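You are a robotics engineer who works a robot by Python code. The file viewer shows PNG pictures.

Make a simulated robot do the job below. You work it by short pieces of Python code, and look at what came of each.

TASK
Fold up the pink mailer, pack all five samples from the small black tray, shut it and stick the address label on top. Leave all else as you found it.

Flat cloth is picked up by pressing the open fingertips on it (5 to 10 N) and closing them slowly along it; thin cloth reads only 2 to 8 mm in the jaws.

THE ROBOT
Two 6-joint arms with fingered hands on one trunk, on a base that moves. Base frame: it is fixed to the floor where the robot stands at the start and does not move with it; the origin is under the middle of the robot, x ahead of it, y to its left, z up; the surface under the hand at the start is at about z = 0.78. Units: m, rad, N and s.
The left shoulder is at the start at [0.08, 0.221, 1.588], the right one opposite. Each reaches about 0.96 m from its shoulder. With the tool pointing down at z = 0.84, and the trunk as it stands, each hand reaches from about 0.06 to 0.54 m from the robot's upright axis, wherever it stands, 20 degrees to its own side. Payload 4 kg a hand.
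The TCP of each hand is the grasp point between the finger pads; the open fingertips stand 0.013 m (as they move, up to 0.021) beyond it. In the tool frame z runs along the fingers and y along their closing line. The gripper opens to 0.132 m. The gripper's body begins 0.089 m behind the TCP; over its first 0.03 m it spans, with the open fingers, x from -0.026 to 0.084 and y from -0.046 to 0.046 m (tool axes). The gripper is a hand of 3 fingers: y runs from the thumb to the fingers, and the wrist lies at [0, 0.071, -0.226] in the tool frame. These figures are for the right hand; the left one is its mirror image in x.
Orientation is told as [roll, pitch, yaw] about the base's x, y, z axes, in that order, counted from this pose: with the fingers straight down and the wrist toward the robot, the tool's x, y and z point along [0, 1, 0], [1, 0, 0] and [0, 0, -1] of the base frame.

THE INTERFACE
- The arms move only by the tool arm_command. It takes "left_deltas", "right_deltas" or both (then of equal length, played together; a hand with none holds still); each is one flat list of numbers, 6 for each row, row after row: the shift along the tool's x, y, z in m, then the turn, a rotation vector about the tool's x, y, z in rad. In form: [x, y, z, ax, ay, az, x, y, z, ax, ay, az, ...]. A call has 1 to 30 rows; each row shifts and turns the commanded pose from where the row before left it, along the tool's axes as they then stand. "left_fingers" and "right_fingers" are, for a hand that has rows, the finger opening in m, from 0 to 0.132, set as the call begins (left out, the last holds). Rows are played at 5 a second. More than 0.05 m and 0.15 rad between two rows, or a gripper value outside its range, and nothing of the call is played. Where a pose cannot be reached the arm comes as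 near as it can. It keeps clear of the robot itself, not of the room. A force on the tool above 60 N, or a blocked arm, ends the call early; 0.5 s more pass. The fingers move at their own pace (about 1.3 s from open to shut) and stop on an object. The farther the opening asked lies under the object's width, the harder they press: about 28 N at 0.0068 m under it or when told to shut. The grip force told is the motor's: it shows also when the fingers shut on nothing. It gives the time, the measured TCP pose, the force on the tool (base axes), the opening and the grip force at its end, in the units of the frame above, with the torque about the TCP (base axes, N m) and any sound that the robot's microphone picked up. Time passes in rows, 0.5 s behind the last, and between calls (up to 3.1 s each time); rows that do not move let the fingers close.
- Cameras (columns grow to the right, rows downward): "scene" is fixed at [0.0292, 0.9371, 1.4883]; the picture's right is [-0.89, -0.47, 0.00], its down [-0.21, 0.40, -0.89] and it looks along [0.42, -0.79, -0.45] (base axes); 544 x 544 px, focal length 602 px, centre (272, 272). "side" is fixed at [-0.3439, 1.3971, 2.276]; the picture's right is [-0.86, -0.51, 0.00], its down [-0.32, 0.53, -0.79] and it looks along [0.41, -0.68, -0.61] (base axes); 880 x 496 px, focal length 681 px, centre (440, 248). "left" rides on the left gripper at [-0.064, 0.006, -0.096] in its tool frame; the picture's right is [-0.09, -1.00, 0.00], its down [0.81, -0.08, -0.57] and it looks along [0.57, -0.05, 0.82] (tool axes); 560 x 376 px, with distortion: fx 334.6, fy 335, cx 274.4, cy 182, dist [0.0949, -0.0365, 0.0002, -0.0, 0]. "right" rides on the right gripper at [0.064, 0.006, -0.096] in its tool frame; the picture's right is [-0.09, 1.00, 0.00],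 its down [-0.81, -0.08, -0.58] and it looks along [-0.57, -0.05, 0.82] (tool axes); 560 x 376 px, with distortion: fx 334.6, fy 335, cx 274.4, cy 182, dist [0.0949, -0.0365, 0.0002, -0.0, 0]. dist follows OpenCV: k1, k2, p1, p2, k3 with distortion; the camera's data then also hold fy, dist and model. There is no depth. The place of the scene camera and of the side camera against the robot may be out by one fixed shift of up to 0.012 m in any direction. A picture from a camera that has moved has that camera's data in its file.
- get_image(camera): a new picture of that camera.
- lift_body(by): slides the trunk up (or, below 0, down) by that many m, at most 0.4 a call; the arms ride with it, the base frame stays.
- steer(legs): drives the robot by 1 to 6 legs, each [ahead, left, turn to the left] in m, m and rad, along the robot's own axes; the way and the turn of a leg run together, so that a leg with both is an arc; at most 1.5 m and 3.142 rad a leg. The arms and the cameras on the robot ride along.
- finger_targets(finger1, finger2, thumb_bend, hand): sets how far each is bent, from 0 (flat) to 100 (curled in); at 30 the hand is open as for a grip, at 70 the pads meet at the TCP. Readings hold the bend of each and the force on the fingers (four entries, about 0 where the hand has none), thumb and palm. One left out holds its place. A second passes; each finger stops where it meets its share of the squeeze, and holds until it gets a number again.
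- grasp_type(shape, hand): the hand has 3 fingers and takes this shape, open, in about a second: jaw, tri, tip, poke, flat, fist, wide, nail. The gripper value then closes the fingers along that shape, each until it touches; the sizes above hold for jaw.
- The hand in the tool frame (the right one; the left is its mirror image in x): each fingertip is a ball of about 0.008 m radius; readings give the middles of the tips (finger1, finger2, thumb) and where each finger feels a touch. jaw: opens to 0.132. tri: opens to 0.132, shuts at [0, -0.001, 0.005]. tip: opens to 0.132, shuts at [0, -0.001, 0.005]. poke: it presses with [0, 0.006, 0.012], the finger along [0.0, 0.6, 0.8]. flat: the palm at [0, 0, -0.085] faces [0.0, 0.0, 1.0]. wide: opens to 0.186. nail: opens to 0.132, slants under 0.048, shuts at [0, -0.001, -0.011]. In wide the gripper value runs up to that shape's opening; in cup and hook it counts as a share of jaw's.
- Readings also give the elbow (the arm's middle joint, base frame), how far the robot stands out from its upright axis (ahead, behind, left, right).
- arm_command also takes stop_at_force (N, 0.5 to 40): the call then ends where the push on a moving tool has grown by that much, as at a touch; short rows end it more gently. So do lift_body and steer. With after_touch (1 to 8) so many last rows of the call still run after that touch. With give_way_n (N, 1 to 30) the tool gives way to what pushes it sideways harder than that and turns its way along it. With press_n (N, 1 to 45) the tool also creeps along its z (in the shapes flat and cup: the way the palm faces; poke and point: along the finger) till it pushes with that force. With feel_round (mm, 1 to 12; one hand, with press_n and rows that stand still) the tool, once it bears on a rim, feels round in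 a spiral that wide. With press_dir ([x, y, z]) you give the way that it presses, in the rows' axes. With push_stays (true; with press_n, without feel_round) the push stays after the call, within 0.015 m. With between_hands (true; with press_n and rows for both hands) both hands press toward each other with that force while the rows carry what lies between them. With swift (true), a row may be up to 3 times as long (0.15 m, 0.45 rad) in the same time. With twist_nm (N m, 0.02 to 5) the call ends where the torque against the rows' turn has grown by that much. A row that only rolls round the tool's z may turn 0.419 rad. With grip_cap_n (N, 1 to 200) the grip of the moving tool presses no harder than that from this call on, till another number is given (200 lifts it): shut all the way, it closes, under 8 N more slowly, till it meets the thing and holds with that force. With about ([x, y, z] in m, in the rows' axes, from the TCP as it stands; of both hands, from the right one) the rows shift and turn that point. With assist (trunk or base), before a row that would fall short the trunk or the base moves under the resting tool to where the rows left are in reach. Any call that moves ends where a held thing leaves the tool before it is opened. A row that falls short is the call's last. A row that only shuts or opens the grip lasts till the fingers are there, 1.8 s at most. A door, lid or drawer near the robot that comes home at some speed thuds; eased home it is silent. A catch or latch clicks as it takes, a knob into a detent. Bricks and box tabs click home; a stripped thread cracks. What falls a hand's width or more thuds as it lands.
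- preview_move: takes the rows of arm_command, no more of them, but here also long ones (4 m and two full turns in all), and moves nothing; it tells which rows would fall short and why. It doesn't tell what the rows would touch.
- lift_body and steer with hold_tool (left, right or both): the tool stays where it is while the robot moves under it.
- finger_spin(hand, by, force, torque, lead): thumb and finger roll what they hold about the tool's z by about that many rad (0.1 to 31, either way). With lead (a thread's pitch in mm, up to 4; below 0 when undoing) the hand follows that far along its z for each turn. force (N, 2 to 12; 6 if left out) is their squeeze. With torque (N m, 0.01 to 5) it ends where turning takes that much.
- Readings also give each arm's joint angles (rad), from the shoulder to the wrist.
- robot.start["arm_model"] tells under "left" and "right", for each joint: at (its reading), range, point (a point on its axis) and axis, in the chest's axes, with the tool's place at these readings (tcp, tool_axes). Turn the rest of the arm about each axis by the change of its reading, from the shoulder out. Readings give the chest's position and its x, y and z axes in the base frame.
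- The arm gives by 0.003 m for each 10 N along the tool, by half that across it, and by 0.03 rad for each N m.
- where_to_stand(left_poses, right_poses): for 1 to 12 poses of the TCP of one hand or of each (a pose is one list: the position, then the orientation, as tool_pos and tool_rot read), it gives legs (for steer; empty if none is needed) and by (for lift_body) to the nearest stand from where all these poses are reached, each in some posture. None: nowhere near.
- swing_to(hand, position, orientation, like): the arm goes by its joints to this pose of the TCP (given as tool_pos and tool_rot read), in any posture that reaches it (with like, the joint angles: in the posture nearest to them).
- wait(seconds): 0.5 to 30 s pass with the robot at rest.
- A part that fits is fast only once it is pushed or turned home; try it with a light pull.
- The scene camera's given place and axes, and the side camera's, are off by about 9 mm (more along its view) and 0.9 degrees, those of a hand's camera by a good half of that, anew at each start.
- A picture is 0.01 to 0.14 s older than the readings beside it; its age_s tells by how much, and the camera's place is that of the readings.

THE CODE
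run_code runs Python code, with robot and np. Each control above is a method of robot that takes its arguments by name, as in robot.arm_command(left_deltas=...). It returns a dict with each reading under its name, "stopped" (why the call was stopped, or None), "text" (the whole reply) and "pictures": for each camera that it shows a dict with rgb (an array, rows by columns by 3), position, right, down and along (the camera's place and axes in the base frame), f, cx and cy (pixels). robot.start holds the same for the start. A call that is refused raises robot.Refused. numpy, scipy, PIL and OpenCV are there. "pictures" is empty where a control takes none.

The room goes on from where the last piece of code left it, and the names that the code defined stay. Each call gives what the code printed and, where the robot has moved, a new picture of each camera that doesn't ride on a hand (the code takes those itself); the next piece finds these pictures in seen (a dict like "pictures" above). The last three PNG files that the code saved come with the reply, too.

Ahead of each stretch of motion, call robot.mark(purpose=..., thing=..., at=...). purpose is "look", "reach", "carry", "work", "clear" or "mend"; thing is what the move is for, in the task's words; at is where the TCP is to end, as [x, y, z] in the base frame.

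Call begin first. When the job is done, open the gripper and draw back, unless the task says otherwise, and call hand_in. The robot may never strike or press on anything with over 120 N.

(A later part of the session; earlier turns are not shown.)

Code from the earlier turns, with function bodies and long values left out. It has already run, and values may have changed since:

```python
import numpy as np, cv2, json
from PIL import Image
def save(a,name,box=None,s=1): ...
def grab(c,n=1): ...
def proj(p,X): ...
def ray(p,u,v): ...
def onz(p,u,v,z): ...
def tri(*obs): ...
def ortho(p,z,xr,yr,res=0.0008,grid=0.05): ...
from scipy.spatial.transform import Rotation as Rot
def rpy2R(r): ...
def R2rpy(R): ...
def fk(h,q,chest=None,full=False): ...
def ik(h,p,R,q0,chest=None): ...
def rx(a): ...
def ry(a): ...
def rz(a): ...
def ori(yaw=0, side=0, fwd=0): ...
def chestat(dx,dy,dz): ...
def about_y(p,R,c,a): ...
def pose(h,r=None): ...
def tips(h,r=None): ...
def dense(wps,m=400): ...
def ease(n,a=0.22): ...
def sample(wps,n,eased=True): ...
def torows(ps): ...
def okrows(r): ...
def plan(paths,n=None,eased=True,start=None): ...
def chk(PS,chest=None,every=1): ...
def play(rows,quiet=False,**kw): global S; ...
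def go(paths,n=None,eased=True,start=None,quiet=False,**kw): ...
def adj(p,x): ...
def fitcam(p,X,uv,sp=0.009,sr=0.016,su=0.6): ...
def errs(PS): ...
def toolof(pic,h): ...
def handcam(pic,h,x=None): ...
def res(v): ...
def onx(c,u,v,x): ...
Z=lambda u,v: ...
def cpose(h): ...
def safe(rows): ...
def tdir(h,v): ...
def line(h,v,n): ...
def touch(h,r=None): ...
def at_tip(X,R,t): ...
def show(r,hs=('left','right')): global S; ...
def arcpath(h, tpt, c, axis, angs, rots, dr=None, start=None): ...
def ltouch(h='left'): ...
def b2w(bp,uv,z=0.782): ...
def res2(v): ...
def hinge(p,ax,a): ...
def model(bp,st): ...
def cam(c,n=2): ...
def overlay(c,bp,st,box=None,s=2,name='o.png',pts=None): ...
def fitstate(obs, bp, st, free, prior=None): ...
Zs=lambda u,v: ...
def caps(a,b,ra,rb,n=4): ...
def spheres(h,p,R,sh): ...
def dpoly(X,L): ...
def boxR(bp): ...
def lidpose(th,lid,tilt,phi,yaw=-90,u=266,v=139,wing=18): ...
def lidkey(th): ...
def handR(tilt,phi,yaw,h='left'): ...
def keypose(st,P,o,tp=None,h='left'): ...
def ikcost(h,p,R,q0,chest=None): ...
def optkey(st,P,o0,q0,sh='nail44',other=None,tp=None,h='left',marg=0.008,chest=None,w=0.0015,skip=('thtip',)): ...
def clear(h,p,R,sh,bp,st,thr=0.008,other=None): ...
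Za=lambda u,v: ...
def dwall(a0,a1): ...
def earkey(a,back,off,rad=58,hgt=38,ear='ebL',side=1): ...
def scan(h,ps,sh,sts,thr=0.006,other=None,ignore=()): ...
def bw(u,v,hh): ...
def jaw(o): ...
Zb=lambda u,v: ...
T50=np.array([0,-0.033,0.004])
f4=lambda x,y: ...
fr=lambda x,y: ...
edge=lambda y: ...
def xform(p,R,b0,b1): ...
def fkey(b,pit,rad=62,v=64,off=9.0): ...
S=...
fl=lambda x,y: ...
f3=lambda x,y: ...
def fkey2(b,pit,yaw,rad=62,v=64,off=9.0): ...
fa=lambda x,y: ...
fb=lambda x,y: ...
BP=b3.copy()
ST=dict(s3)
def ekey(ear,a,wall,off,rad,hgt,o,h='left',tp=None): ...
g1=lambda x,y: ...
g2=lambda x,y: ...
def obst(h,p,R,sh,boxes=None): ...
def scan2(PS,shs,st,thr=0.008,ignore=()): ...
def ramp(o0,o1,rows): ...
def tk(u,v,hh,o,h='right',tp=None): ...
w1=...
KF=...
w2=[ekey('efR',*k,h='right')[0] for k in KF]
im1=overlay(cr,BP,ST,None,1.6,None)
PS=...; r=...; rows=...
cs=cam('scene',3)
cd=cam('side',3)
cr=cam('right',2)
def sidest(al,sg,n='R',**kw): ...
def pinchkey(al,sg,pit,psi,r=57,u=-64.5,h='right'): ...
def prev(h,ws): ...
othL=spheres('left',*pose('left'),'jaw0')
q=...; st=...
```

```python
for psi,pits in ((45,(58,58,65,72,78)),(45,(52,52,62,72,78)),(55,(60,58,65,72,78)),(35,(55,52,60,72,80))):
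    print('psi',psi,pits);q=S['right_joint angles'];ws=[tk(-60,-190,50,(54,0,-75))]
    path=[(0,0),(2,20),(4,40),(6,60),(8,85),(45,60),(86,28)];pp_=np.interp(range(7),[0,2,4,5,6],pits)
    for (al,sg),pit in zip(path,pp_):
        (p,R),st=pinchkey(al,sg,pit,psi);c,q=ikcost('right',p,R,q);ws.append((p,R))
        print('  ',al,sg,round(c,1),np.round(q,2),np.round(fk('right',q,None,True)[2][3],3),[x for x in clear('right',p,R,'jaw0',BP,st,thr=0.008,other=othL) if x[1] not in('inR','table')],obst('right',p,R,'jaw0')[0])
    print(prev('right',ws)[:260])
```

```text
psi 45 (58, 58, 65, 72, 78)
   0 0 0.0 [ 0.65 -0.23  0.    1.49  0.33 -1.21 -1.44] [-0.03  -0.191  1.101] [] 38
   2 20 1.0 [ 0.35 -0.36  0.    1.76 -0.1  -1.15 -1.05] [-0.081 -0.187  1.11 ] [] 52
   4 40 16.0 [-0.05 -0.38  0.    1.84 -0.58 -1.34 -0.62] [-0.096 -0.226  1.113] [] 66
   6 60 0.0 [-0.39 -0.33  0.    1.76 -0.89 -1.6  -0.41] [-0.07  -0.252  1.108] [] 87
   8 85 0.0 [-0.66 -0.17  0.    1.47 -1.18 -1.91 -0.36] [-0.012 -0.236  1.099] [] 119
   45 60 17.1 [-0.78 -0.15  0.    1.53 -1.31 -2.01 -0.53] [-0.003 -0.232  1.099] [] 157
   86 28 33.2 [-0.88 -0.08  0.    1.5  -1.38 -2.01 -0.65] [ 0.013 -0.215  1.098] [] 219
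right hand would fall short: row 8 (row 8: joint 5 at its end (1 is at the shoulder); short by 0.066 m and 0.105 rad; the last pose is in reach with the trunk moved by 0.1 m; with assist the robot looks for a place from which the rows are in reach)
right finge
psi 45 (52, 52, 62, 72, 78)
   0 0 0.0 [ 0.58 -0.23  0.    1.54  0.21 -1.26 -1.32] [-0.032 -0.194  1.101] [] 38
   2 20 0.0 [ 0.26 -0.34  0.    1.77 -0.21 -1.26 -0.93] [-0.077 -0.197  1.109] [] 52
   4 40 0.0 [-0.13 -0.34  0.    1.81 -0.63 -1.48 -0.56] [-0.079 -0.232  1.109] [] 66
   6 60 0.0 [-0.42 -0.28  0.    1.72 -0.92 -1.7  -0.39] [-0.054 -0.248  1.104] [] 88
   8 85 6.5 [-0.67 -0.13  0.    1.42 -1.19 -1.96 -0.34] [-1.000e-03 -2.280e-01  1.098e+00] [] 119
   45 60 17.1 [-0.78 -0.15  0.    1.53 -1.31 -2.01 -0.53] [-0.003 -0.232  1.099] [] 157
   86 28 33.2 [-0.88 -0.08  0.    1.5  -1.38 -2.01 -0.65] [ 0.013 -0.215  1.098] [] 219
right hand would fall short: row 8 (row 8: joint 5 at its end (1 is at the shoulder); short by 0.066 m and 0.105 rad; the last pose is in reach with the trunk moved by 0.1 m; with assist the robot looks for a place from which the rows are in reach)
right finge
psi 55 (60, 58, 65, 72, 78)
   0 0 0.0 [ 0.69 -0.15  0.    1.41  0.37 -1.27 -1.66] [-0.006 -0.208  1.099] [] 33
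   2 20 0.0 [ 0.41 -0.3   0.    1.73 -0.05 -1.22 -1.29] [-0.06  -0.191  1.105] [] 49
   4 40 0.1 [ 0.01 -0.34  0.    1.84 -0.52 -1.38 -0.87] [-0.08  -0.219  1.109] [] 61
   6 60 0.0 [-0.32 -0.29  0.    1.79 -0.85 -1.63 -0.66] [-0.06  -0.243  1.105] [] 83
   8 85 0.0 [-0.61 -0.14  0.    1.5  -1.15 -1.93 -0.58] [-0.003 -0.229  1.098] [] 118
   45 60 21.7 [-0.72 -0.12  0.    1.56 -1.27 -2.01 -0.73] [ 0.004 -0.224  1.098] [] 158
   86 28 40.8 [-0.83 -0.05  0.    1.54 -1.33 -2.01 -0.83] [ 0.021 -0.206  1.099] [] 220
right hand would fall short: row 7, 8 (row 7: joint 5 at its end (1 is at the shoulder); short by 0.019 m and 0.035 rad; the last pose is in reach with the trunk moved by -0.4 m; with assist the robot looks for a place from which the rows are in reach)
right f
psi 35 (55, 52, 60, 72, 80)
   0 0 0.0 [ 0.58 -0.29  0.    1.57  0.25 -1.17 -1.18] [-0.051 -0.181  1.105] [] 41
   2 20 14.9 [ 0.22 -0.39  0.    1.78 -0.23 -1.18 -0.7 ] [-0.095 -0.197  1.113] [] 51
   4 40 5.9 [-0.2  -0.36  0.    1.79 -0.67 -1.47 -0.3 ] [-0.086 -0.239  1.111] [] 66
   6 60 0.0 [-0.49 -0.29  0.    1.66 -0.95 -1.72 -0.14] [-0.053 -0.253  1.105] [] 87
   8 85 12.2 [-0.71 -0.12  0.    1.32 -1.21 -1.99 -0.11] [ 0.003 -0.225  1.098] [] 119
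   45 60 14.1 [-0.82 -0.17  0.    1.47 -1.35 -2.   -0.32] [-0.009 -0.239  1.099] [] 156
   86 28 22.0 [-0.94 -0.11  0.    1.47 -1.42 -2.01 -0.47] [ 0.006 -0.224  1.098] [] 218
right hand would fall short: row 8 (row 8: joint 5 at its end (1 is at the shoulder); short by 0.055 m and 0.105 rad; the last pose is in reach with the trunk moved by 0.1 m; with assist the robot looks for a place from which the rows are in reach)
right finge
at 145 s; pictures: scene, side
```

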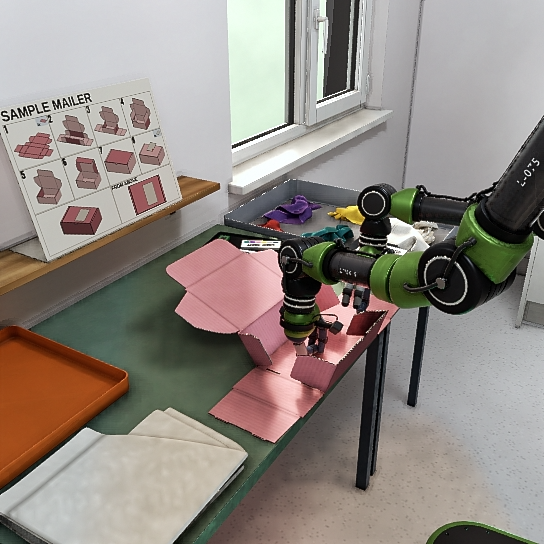

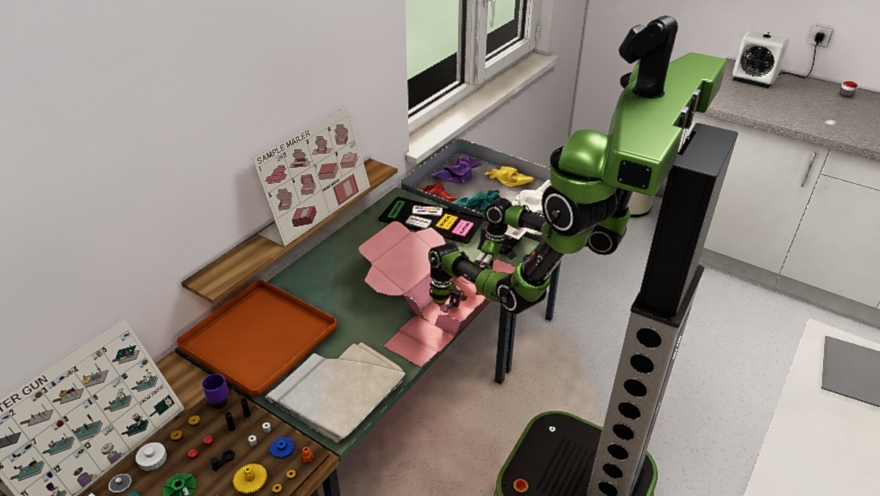

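```python
ch0=np.array(S['chest position']);print(ch0,S['robot x, y, heading'])
path=[(0,0),(2,20),(4,40),(6,60),(8,85),(45,60),(86,28)]
def test(dx,dy,dth,dz,psi,pits,verbose=False):
    ch=(ch0+np.array([dx,dy,dz]),rz(dth));q=S['right_joint angles'];pp_=np.interp(range(7),[0,2,4,5,6],pits);ex=[];j6=[]
    for (al,sg),pit in zip(path,pp_):
        (p,R),st=pinchkey(al,sg,pit,psi);q,e=ik('right',p,R,q,ch);el=ch[1].T@(fk('right',q,ch,True)[2][3]-ch[0])
        ex.append(round(el[0]*1000) if abs(el[1])<0.275 else 0);j6.append(abs(q[5])+e*50)
    out=[]
    for p,R in [pose('left'),tk(65,132,68,(20,0,-90),'left',[0,0,0.004]),tk(34,125,53,(20,0,-90),'left',[0,0,0.004])]:
        ql,e=ik('left',p,R,S['left_joint angles'],ch);out.append((round(ql[3],2),round(ql[5],2),round(e*1000)))
    p,R=tk(0,-116,35,(0,0,-90),'right',[0,0,0.004]);qr,e=ik('right',p,R,S['right_joint angles'],ch);out.append((round(qr[3],2),round(qr[5],2),round(e*1000)))
    print((dx,dy,dth,dz,psi),'elbow',min(ex),'j6',round(max(j6),2),[tuple(float(x) for x in o) for o in out])
for a in [(0,0,0,0),(0,0,0,0.07),(-0.06,0,0,0),(-0.09,0,0,0),(-0.06,0,0,0.04),(0,0,-15,0),(-0.03,0,-15,0),(-0.03,-0.03,-12,0.02)]:
    for psi in (15,): test(*a,psi,(66,66,80,88,95))
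```

```text
[-6.8300e-02 -1.4000e-03  1.4744e+00] [-0.0718, -0.0023, 0.005]
(0, 0, 0, 0, 15) elbow -65 j6 1.73 [(1.08, -1.43, 0.0), (1.14, -1.57, 0.0), (1.22, -1.57, 0.0), (1.28, -1.77, 0.0)]
(0, 0, 0, 0.07, 15) elbow -29 j6 1.72 [(0.63, -1.13, 0.0), (0.81, -1.33, 0.0), (0.91, -1.34, 0.0), (0.96, -1.57, 0.0)]
(-0.06, 0, 0, 0, 15) elbow -14 j6 1.55 [(0.74, -1.3, 0.0), (0.77, -1.43, 0.0), (0.91, -1.46, 0.0), (1.02, -1.68, 0.0)]
(-0.09, 0, 0, 0, 15) elbow 13 j6 1.49 [(0.39, -1.14, 0.0), (0.4, -1.26, 0.0), (0.68, -1.37, 0.0), (0.85, -1.62, 0.0)]
(-0.06, 0, 0, 0.04, 15) elbow 4 j6 1.56 [(0.21, -0.98, 1.0), (0.44, -1.22, 0.0), (0.68, -1.3, 0.0), (0.8, -1.56, 0.0)]
(0, 0, -15, 0, 15) elbow -14 j6 1.59 [(1.33, -1.49, 0.0), (1.39, -1.63, 0.0), (1.46, -1.62, 0.0), (1.01, -1.69, 0.0)]
(-0.03, 0, -15, 0, 15) elbow 13 j6 1.52 [(1.22, -1.46, 0.0), (1.28, -1.6, 0.0), (1.35, -1.59, 0.0), (0.83, -1.63, 0.0)]
(-0.03, -0.03, -12, 0.02, 15) elbow 12 j6 1.61 [(1.13, -1.38, 0.0), (1.17, -1.51, 0.0), (1.25, -1.51, 0.0), (0.72, -1.59, 0.0)]
at 145 s; pictures: none, as the robot has not moved
```

```python
w=[ekey('efR',105,71,9,54,30,(53,0,-94),h='right')[0],ekey('efR',64,71,12,54,36,(53,0,-84),h='right')[0],tk(-55,-166,48,(54,0,-74))]
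PS,rows=plan({'right':w},8);scan2(PS,{'right':'jaw85','left':'jaw0'},dict(ST,front=71),ignore=('efR',))
robot.mark(purpose='reach',thing='front wall of the pink mailer (to stand it upright)',at=(w[-1][0]+[-0.06,0,0]).tolist())
if safe(rows): r=play(rows)
r=robot.steer(legs=[[-0.06,0,0]],hold_tool='left');show(r);print(r['robot x, y, heading'])
st=dict(ST,front=71)
cs=cam('scene',3);cr=cam('right',2);cl=cam('left',2)
overlay(cs,BP,st,(130,160,430,470),3,'b.png')
Image.fromarray(np.vstack([overlay(cl,BP,st,None,1.6,None),overlay(cr,BP,st,None,1.6,None)])).save('c.png')
```

```text
near: {}
t 146.7 stopped None
right pos [0.3727, -0.1632, 0.8733] rot [  0.2 -53.8  68.4] F [0.1, 0.6, 0.6] T [0.01, 0.02, 0.03] open 0.0858 grip 0.2
    ff [0.0, 0.1, 0.0, 0.1, 0.0, 0.0] bend [44.0, 44.0, 44.0] q [0.232, -0.164, 0.0, 1.747, 0.237, -1.548, -1.424]
    tips [[0.374, -0.1279, 0.9107], [0.3964, -0.1363, 0.9114], [0.3617, -0.1883, 0.8291]] touch None
  > stops so far: 1, the hardest at 66 N
t 149.0 stopped None
left pos [0.4385, -0.0165, 0.7914] rot [ -0.1 -30.4 -95.3] F [-6.2, 4.0, 20.6] T [-0.13, 0.15, -0.08] open 0.0 grip 4.9
    ff [0.0, 0.1, 0.0, 0.0, 0.1, 0.0] bend [72.0, 71.0, 70.0] q [-0.361, 0.501, 0.0, 0.763, -0.166, -1.312, -1.262]
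    tips [[0.4251, -0.0211, 0.7895], [0.4496, -0.025, 0.7894], [0.4381, -0.0175, 0.7903]] touch None
right pos [0.3128, -0.1621, 0.872] rot [  0.2 -53.9  68.2] F [-0.9, -0.4, -0.2] T [0.03, 0.0, -0.01] open 0.0858 grip 0.1
    ff [0.0, 0.0, 0.0, 0.0, 0.0, 0.0] bend [44.0, 44.0, 44.0] q [0.232, -0.164, 0.0, 1.745, 0.237, -1.548, -1.424]
    tips [[0.3141, -0.1269, 0.9094], [0.3365, -0.1353, 0.9101], [0.3017, -0.1871, 0.8278]] touch None
  > stops so far: 1, the hardest at 66 N
[-0.1304, -0.0033, 0.004]
at 149 s; pictures: scene, side, b.png, c.png
```

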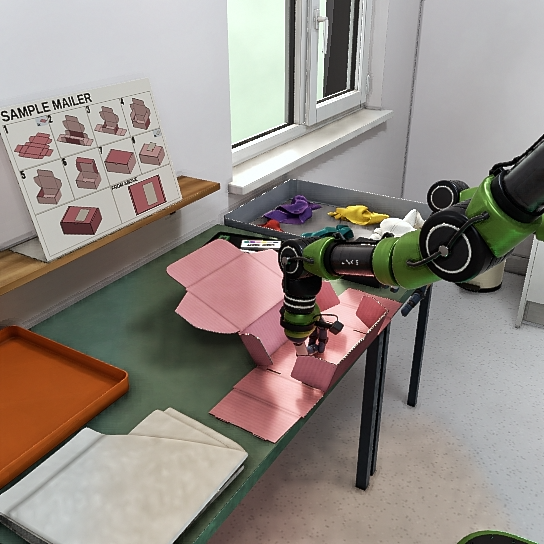

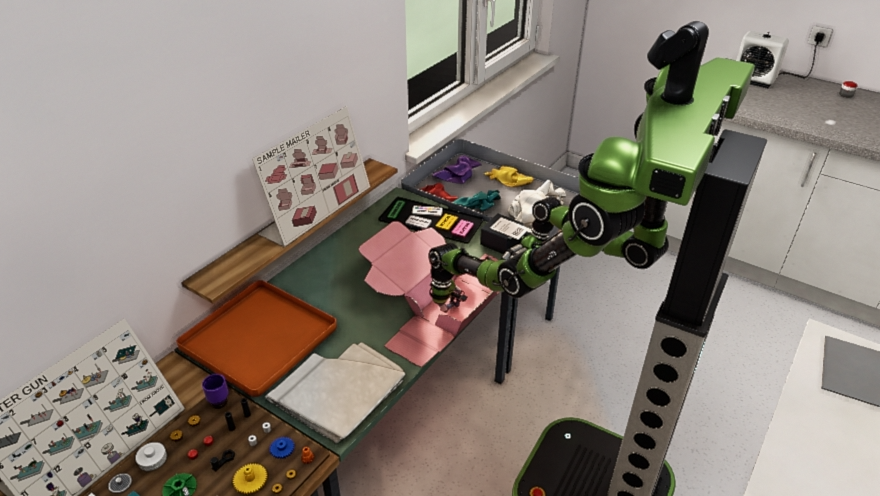

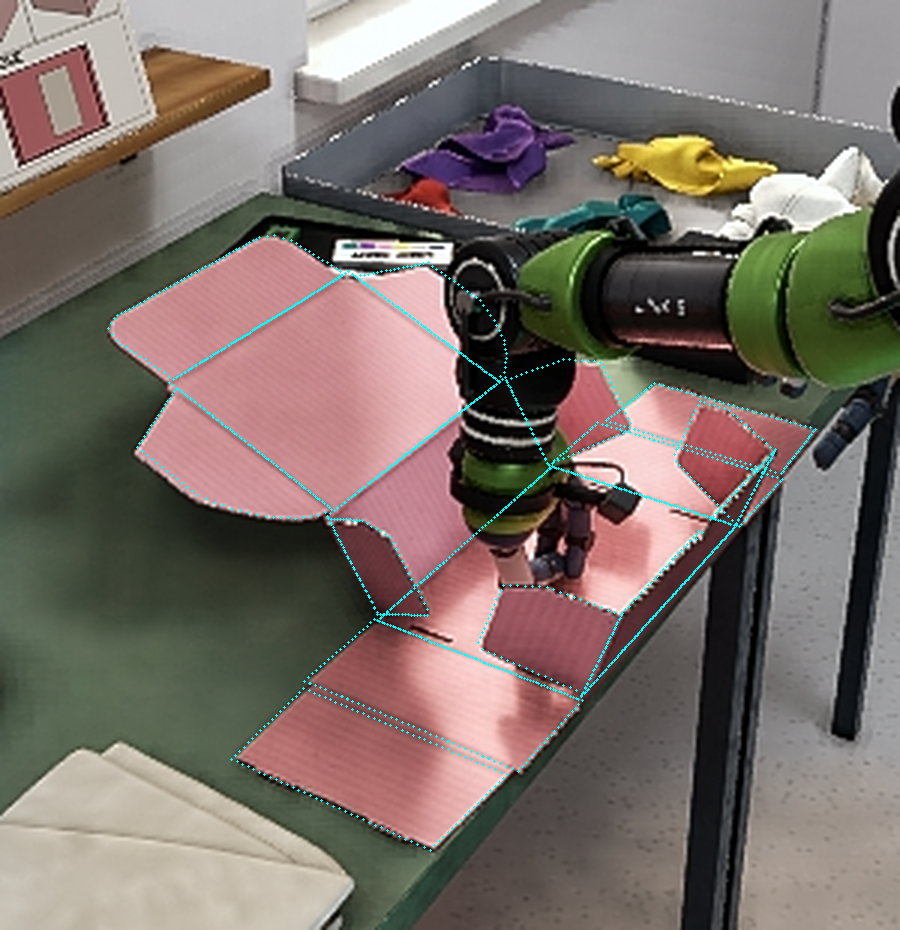

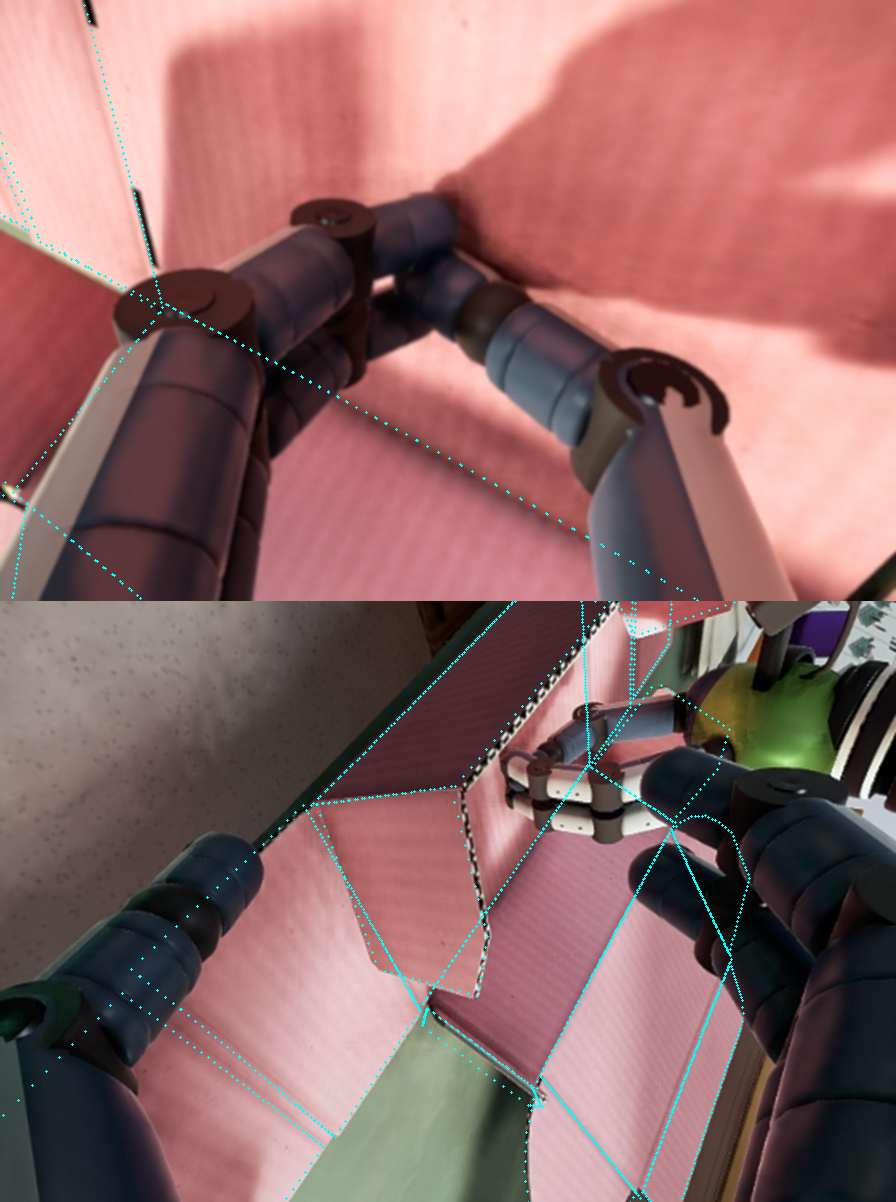

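```python
def wk(b,off,v,hgt,o,h='right',tp=None):
    return keypose(dict(ST,front=b),('front',-77-hgt,v,-off),o,T50 if tp is None else tp,h)
PSI=15;PITS=np.interp(range(7),[0,2,4,5,6],(66,66,80,88,95))
(pP,RP),_=pinchkey(0,0,66,PSI);pP=pP+[0,0,0.0005]
pre=(pP+boxR(BP)@np.array([-0.028,-0.004,0.002]),RP)
w1=[wk(71,24,-105,55,(55,0,-60)),wk(95,9,-92,55,(55,0,-55))]
w2=[wk(72,22,-125,52,(57,0,-48)),tk(-125,-215,0,(63,0,-25),tp=T50),pre]
PS1,r1=plan({'right':w1},8);PS2,r2=plan({'right':w2},11,start={'right':w1[-1]})
scan2(PS1,{'right':ramp(0.085,0.05,5),'left':'jaw0'},dict(ST,front=71));scan2(PS2,{'right':'jaw50','left':'jaw0'},dict(ST,front=80),ignore=('table',))
rows={'right':np.vstack([r1['right'],np.zeros((1,6)),r2['right']])}
robot.mark(purpose='work',thing='front wall of the pink mailer (stand it upright)',at=w1[-1][0].tolist())
if safe(rows):
    r=play({'right':np.vstack([r1['right']])},right_fingers=0.05)
    cs1=cam('scene',2)
    robot.mark(purpose='reach',thing='right side panel of the pink mailer',at=pP.tolist())
    PS2,r2=plan({'right':w2},11);r=play(r2);show(S,('left',))
cs=cam('scene',3);cr=cam('right',2)
overlay(cs1,BP,dict(ST,front=93),(130,160,430,470),3,'a.png');overlay(cs,BP,ST,(130,160,430,470),3,'b.png')
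overlay(cr,BP,ST,None,1.6,'c.png',pts=[[edge(yy),yy,0.78] for yy in np.arange(-0.46,-0.1,0.03)]);None
```

```text
near: {('r', 'thtip', 'front'): (-2.2, 7), ('r', 'th', 'front'): (-8.9, 7), ('r', 'th', 'efR'): (-8.5, 8)}
  near: {('r', 'th', 'front'): (-8.5, 0), ('r', 'thtip', 'front'): (-6.1, 1), ('r', 'th', 'efR'): (-1.4, 0), ('r', 'f1tip', 'front'): (6.9, 4)}
preview: right hand would fall short: row 17, 18, 19, 20 (row 17: the arm would meet the robot's body; short by 0.016 m and 0.052 rad; another posture of the arm reaches the last pose; with assist the robot looks for a place from which the rows are in reach)
right fingertips at the last pose, as now bent (base frame): [[0.334, -0.268, 0.83], [0.338, -0.291, 0.831], [0.294, -0.287, 0.737]]
Traceback (most recent call last):
  File "code93", line 18, in <module>
    overlay(cs1,BP,dict(ST,front=93),(130,160,430,470),3,'a.png');overlay(cs,BP,ST,(130,160,430,470),3,'b.png')
            ^^^
NameError: name 'cs1' is not defined
at 149 s; pictures: scene, side
```

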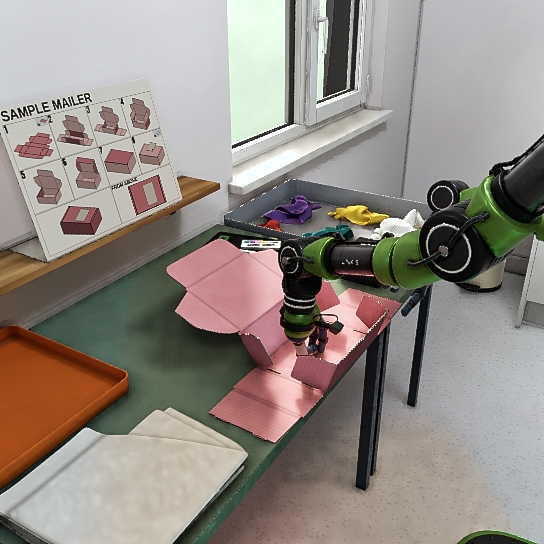

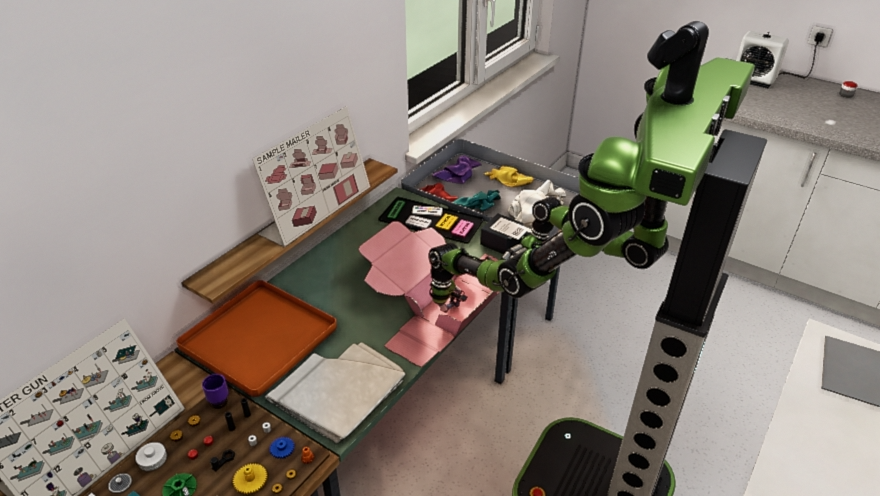

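```python
def elb(h,ps):
    q=S[h+'_joint angles'];out=[]
    for p,R in ps:
        q,e=ik(h,p,R,q);el=fk(h,q,None,True)[2][3]-np.array(S['chest position']);out.append((round(el[0]*1000),round(el[1]*1000),round(q[5],2)))
    return [tuple(float(x) for x in o) for o in out]
for PSI in (15,22):
    (pP,RP),_=pinchkey(0,0,64,PSI);pP=pP+[0,0,0.0005]
    pre=(pP+boxR(BP)@np.array([-0.016,-0.004,0.001]),RP)
    w2=[wk(72,22,-125,52,(57,0,-52)),tk(-112,-225,0,(60,0,-42),tp=T50),pre]
    PITS=np.interp(range(7),[0,2,4,5,6],(64,65,78,88,95))
    wp=[pinchkey(al,sg,pit,PSI)[0] for (al,sg),pit in zip(path,PITS)]
    print(elb('right',w1+w2+wp));print(prev('right',w1+w2+wp)[:300])
```

```text
[(22.0, -218.0, -1.37), (49.0, -220.0, -1.38), (7.0, -214.0, -1.3), (18.0, -191.0, -1.18), (5.0, -186.0, -0.87), (16.0, -194.0, -0.87), (-11.0, -210.0, -0.89), (-1.0, -236.0, -1.15), (18.0, -245.0, -1.33), (53.0, -235.0, -1.55), (34.0, -252.0, -1.52), (49.0, -247.0, -1.55)]
every row is in reach
right fingertips at the last pose, as now bent (base frame): [[0.356, -0.079, 0.889], [0.363, -0.069, 0.91], [0.358, -0.169, 0.939]]
[(22.0, -218.0, -1.37), (49.0, -220.0, -1.38), (7.0, -214.0, -1.3), (18.0, -191.0, -1.18), (18.0, -187.0, -0.94), (29.0, -195.0, -0.93), (-6.0, -204.0, -0.91), (-5.0, -231.0, -1.13), (11.0, -245.0, -1.31), (46.0, -239.0, -1.54), (32.0, -253.0, -1.52), (51.0, -245.0, -1.57)]
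every row is in reach
right fingertips at the last pose, as now bent (base frame): [[0.355, -0.079, 0.89], [0.365, -0.07, 0.91], [0.358, -0.169, 0.939]]
at 149 s; pictures: scene, side
```

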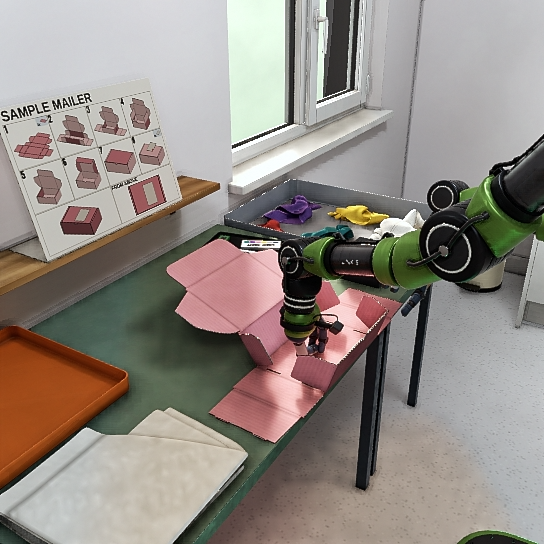

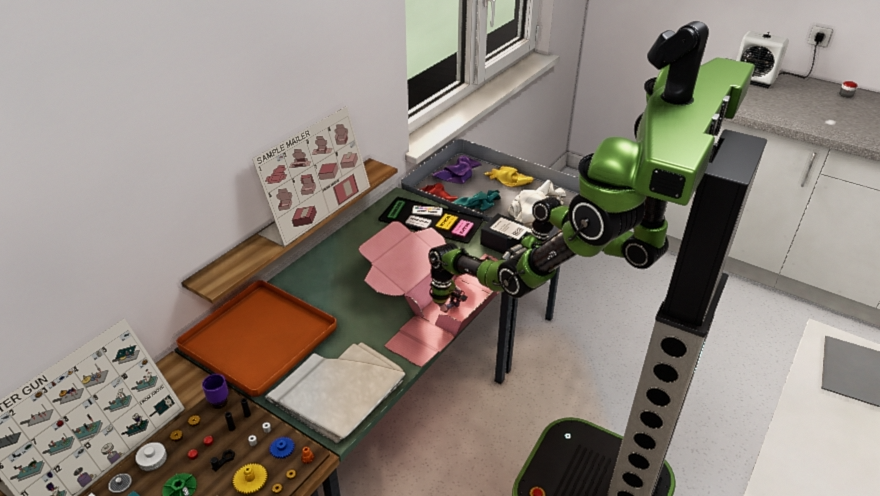

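```python
PSI=15;PITS=np.interp(range(7),[0,2,4,5,6],(65,66,78,88,95))
(pP,RP),_=pinchkey(0,0,65,PSI);pP=pP+[0,0,0.0005]
pre=(pP+boxR(BP)@np.array([-0.014,-0.004,0.001]),RP)
w2=[wk(72,22,-125,52,(57,0,-52)),tk(-112,-225,0,(60,0,-42),tp=T50),pre]
PS1,r1=plan({'right':w1},8);PS2,r2=plan({'right':w2},11,start={'right':w1[-1]})
rows={'right':np.vstack([r1['right'],r2['right']])}
robot.mark(purpose='work',thing='front wall of the pink mailer (stand it upright)',at=w1[-1][0].tolist())
if safe(rows):
    r=play(r1,right_fingers=0.05)
    cs1=cam('scene',2)
    robot.mark(purpose='reach',thing='right side panel of the pink mailer',at=pP.tolist())
    PS2,r2=plan({'right':w2},11);r=play(r2);show(S,('left',))
    cs=cam('scene',3);cr=cam('right',2)
    overlay(cs1,BP,dict(ST,front=93),(130,160,430,470),3,'a.png');overlay(cs,BP,ST,(130,160,430,470),3,'b.png')
    overlay(cr,BP,ST,None,1.6,'c.png',pts=[[edge(yy),yy,0.78] for yy in np.arange(-0.46,-0.1,0.03)])
```

```text
t 151.2 stopped None
right pos [0.3532, -0.0987, 0.8666] rot [  0.  -54.8  49.3] F [-3.3, -1.1, 0.4] T [-0.04, 0.15, -0.03] open 0.0501 grip 0.0
    ff [0.1, 0.0, 0.0, 0.0, 3.4, 0.0] bend [55.0, 55.0, 55.0] q [-0.038, -0.188, 0.0, 1.742, 0.192, -1.381, -0.84]
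    tips [[0.3592, -0.0732, 0.8913], [0.3772, -0.0894, 0.8913], [0.3416, -0.1118, 0.8361]] touch [None, None, array([ 0.3506, -0.1098,  0.8284])]
  > stops so far: 1, the hardest at 66 N
t 154.0 stopped None
right pos [0.3265, -0.2844, 0.7845] rot [ -0.5 -65.1  10.3] F [-0.4, 0.0, -0.1] T [0.03, -0.02, -0.01] open 0.0505 grip 0.0
    ff [0.0, 0.1, 0.0, 0.0, 0.1, 0.1] bend [55.0, 55.0, 54.0] q [0.433, -0.316, 0.0, 1.506, 0.323, -0.848, -0.777]
    tips [[0.3426, -0.2692, 0.8129], [0.3462, -0.2932, 0.8129], [0.3154, -0.2868, 0.7517]] touch None
  > stops so far: 1, the hardest at 66 N
t 154.0 stopped None
left pos [0.439, -0.0169, 0.7923] rot [ -0.1 -30.4 -95.3] F [-2.7, 3.4, 20.6] T [-0.12, 0.2, -0.03] open 0.0 grip 4.6
    ff [22.8, 0.0, 0.1, 0.1, 0.0, 0.0] bend [72.0, 71.0, 70.0] q [-0.361, 0.504, 0.0, 0.757, -0.166, -1.307, -1.26]
    tips [[0.4256, -0.0215, 0.7904], [0.4501, -0.0254, 0.7903], [0.4386, -0.0179, 0.7912]] touch [array([ 0.4276, -0.0235,  0.7857]), None, None]
  > stops so far: 1, the hardest at 66 N
at 154 s; pictures: scene, side, a.png, b.png, c.png
```

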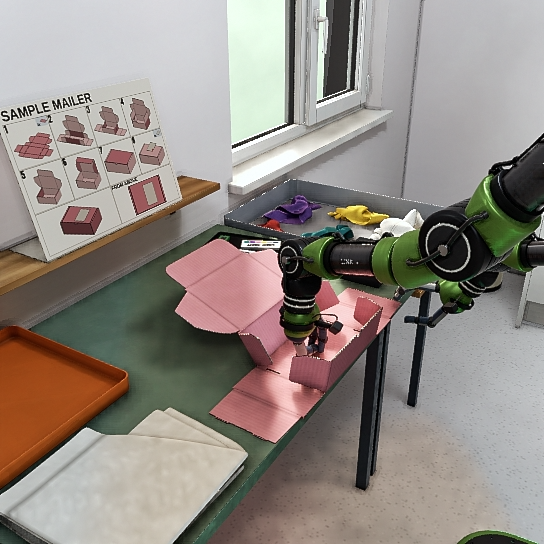

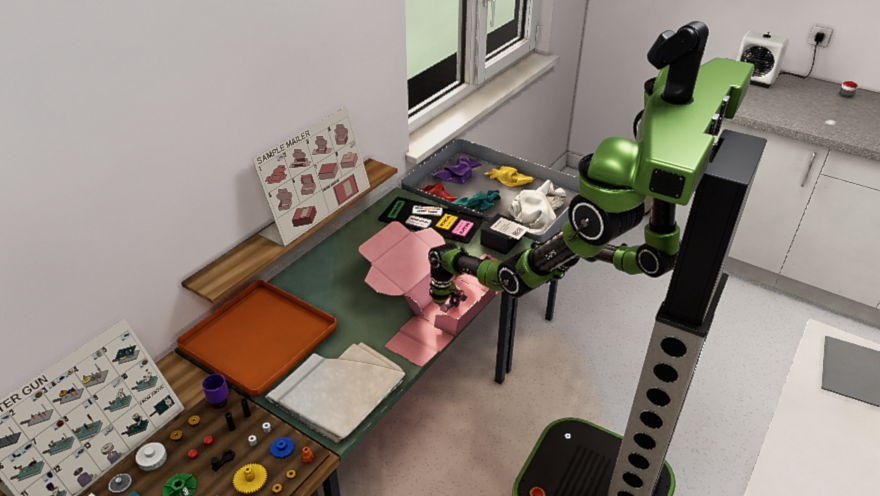

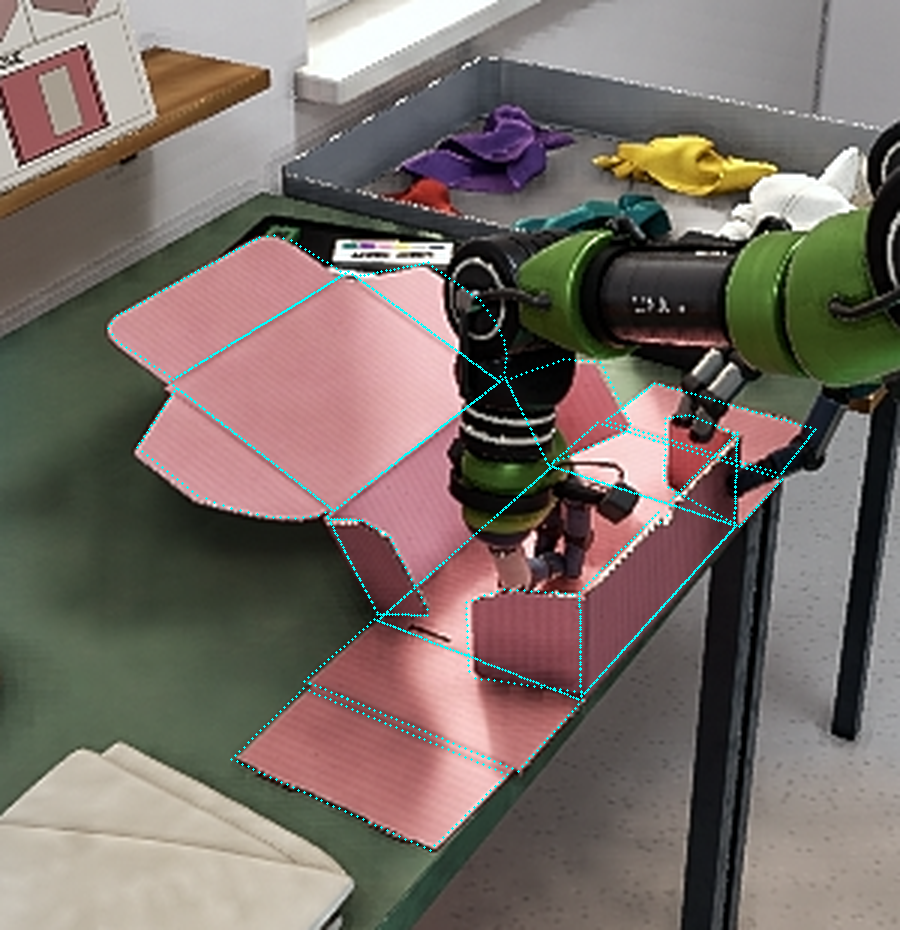

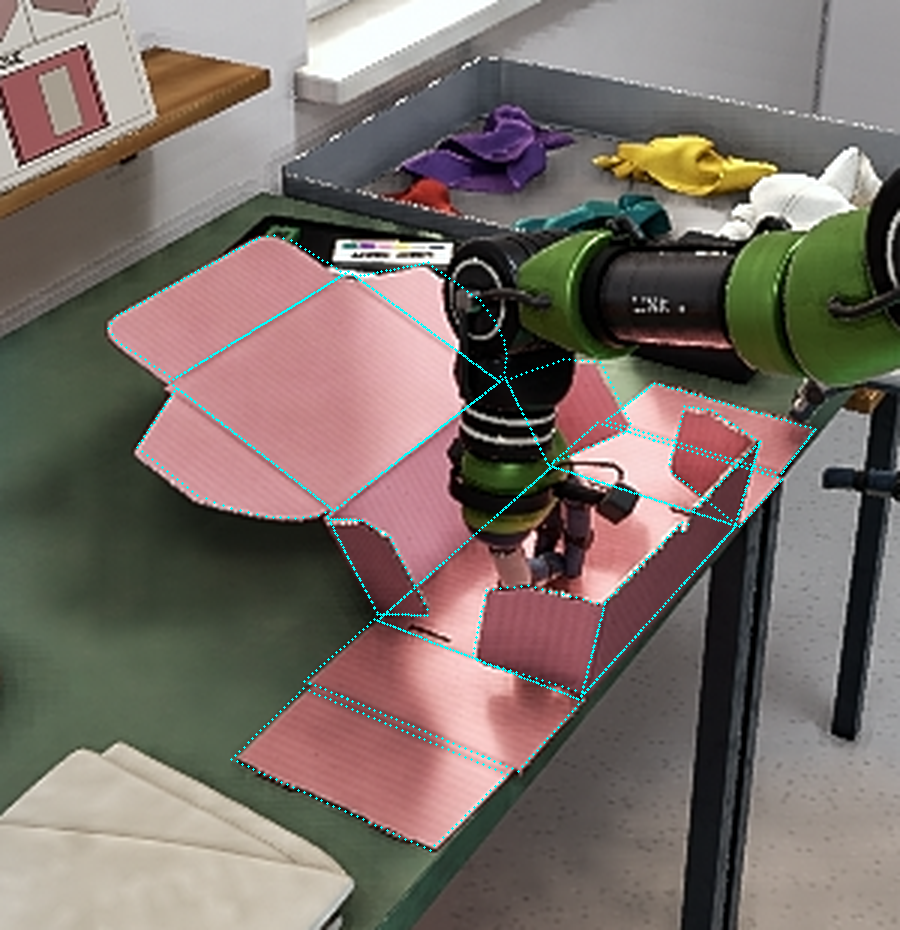

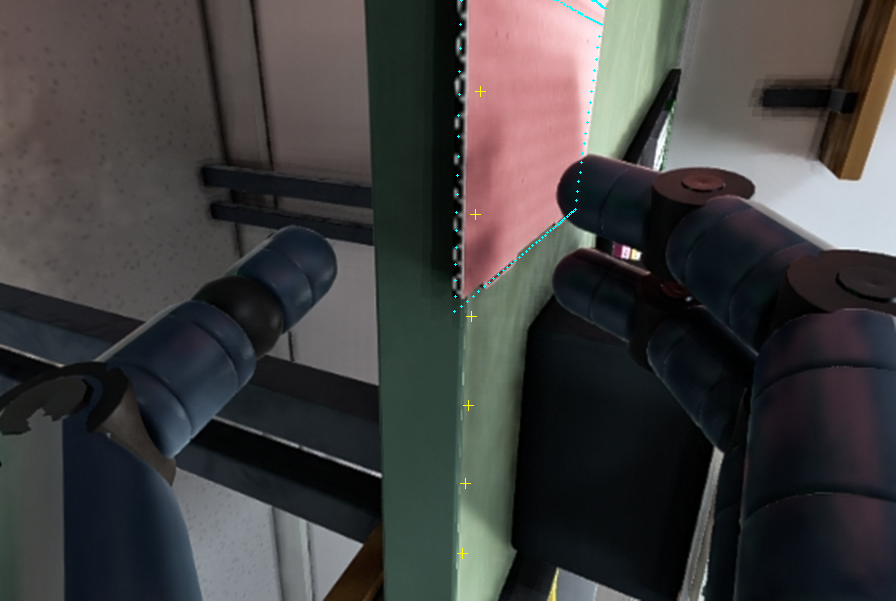

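```python
ST['front']=81.
cr=cam('right',5);save(cr['rgb'],'c.png',(240,110,340,260),7);print(cr['position'])
save(cam('scene',5)['rgb'],'a.png',(370,275,430,335),12)
```

```text
[ 0.22308684 -0.23617116  0.83069501]
at 154 s; pictures: c.png, a.png
```

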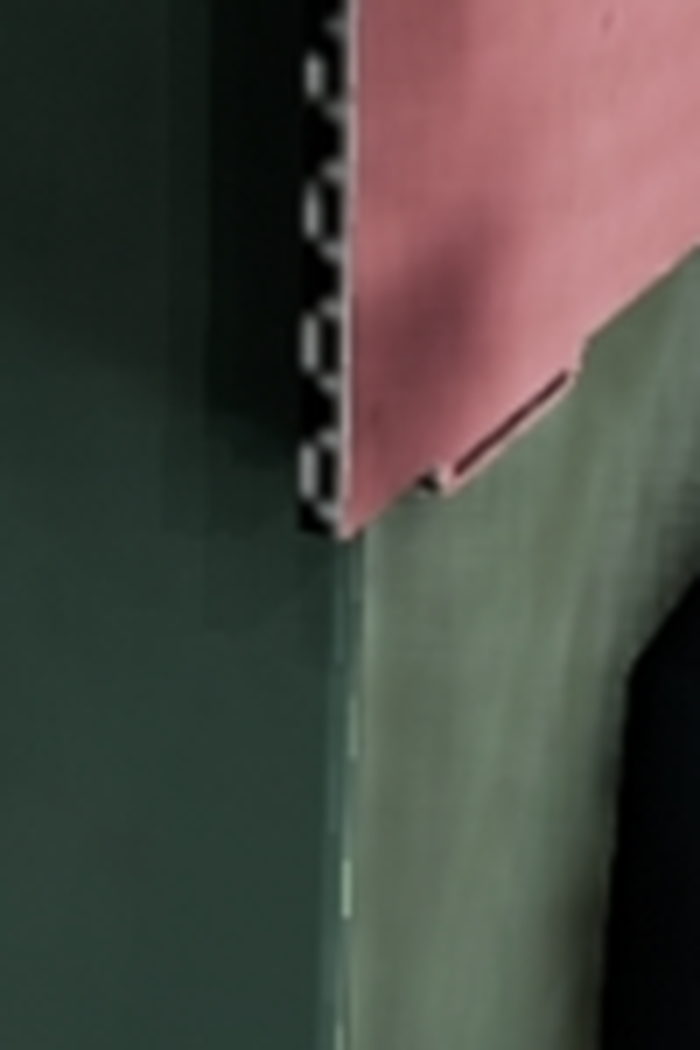

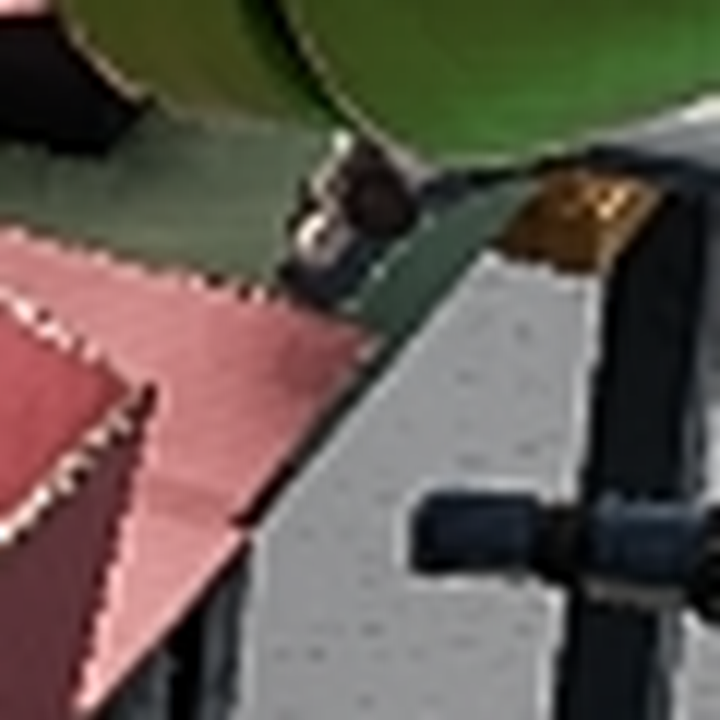

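```python
g=lambda x,y:(240+x/7,110+y/7)
def w2b(X,bp=None):
    bp=BP if bp is None else bp;d=rz(-np.degrees(bp[2]))@(np.array(X)-np.r_[bp[:2],0.78]);return np.round(d*1000,1)
for z in (0.779,0.780):
    print(z,'corner bottom',w2b(onz(cr,*g(298,532),z)),'corner top',w2b(onz(cr,*g(342,540),z+0.003)),'edge top',w2b(onz(cr,*g(352,20),z+0.003)),'table',w2b(onz(cr,*g(360,560),z)),w2b(onz(cr,*g(342,1000),z)),'tab',w2b(onz(cr,*g(447,494),z+0.003)),w2b(onz(cr,*g(578,380),z+0.003)),w2b(onz(cr,*g(585,345),z+0.003)))
cs=cam('scene',3)
print(w2b(onz(cs,370+375/12,275+335/12,0.782)),w2b(onz(cs,370+340/12,275+312/12,0.779)), w2b([edge(-0.3),-0.3,0.78]))
```

```text
0.779 corner bottom [ -69.1 -280.3   -1. ] corner top [ -69.4 -280.1    2. ] edge top [ -71.4 -249.4    2. ] table [ -58.8 -285.8   -1. ] [ -58.3 -318.9   -1. ] tab [ -51.4 -283.1    2. ] [ -23.4 -283.1    2. ] [ -22.3 -280.6    2. ]
0.78 corner bottom [ -71.4 -279.3    0. ] corner top [ -71.9 -279.     3. ] edge top [ -73.9 -248.9    3. ] table [ -61.4 -284.7    0. ] [ -60.8 -317.2    0. ] tab [ -54.2 -282.     3. ] [ -26.8 -281.9    3. ] [ -25.7 -279.5    3. ]
[ -70.4 -281.6    2. ] [ -59.1 -291.5   -1. ] [ -57.1 -280.2    0. ]
at 154 s; pictures: none, as the robot has not moved
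```

```python
RR=55;UU=-64.3
(pP,RP),_=pinchkey(0,0,65,PSI,r=RR,u=UU);pP=pP+[0,0,0.0005]
robot.mark(purpose='reach',thing='right side panel of the pink mailer',at=pP.tolist())
PS,rows=plan({'right':[(pP,RP)]},3);r=play(rows,quiet=True)
r=play({'right':np.zeros((6,6))},right_fingers=0.0);show(S,('left',))
print([w2b(t) for t in tips('right')])
cr=cam('right',2);overlay(cr,BP,ST,None,1.6,'c.png');None
```

```text
t 158.7 stopped None
right pos [0.3414, -0.2785, 0.7838] rot [  0.6 -65.3   8.9] F [0.4, 0.3, 1.2] T [0.05, -0.04, -0.04] open 0.0028 grip 12.2
    ff [5.3, 6.3, 0.1, 0.0, 11.0, 0.0] bend [70.0, 70.0, 68.0] q [0.387, -0.288, 0.0, 1.484, 0.305, -0.843, -0.71]
    tips [[0.3468, -0.2658, 0.7883], [0.3507, -0.289, 0.7894], [0.339, -0.2792, 0.7727]] touch [array([ 0.3469, -0.2668,  0.7825]), array([ 0.352 , -0.2883,  0.7821]), array([ 0.3418, -0.2787,  0.7768])]
  > stops so far: 1, the hardest at 66 N
t 158.7 stopped None
left pos [0.4391, -0.0169, 0.7923] rot [  0.1 -30.4 -95.3] F [-2.7, 2.9, 20.0] T [-0.14, 0.16, -0.05] open 0.0 grip 5.3
    ff [22.8, 0.0, 0.0, 0.0, 0.1, 0.1] bend [72.0, 71.0, 70.0] q [-0.361, 0.504, 0.0, 0.757, -0.166, -1.307, -1.26]
    tips [[0.4257, -0.0215, 0.7904], [0.4503, -0.0254, 0.7903], [0.4387, -0.0179, 0.7912]] touch [array([ 0.4288, -0.0243,  0.7855]), None, None]
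  > stops so far: 1, the hardest at 66 N
[array([ -63. , -246.4,    8.3]), array([ -56.9, -269.2,    9.4]), array([ -69.5, -260.6,   -7.3])]
at 159 s; pictures: scene, side, c.png
```

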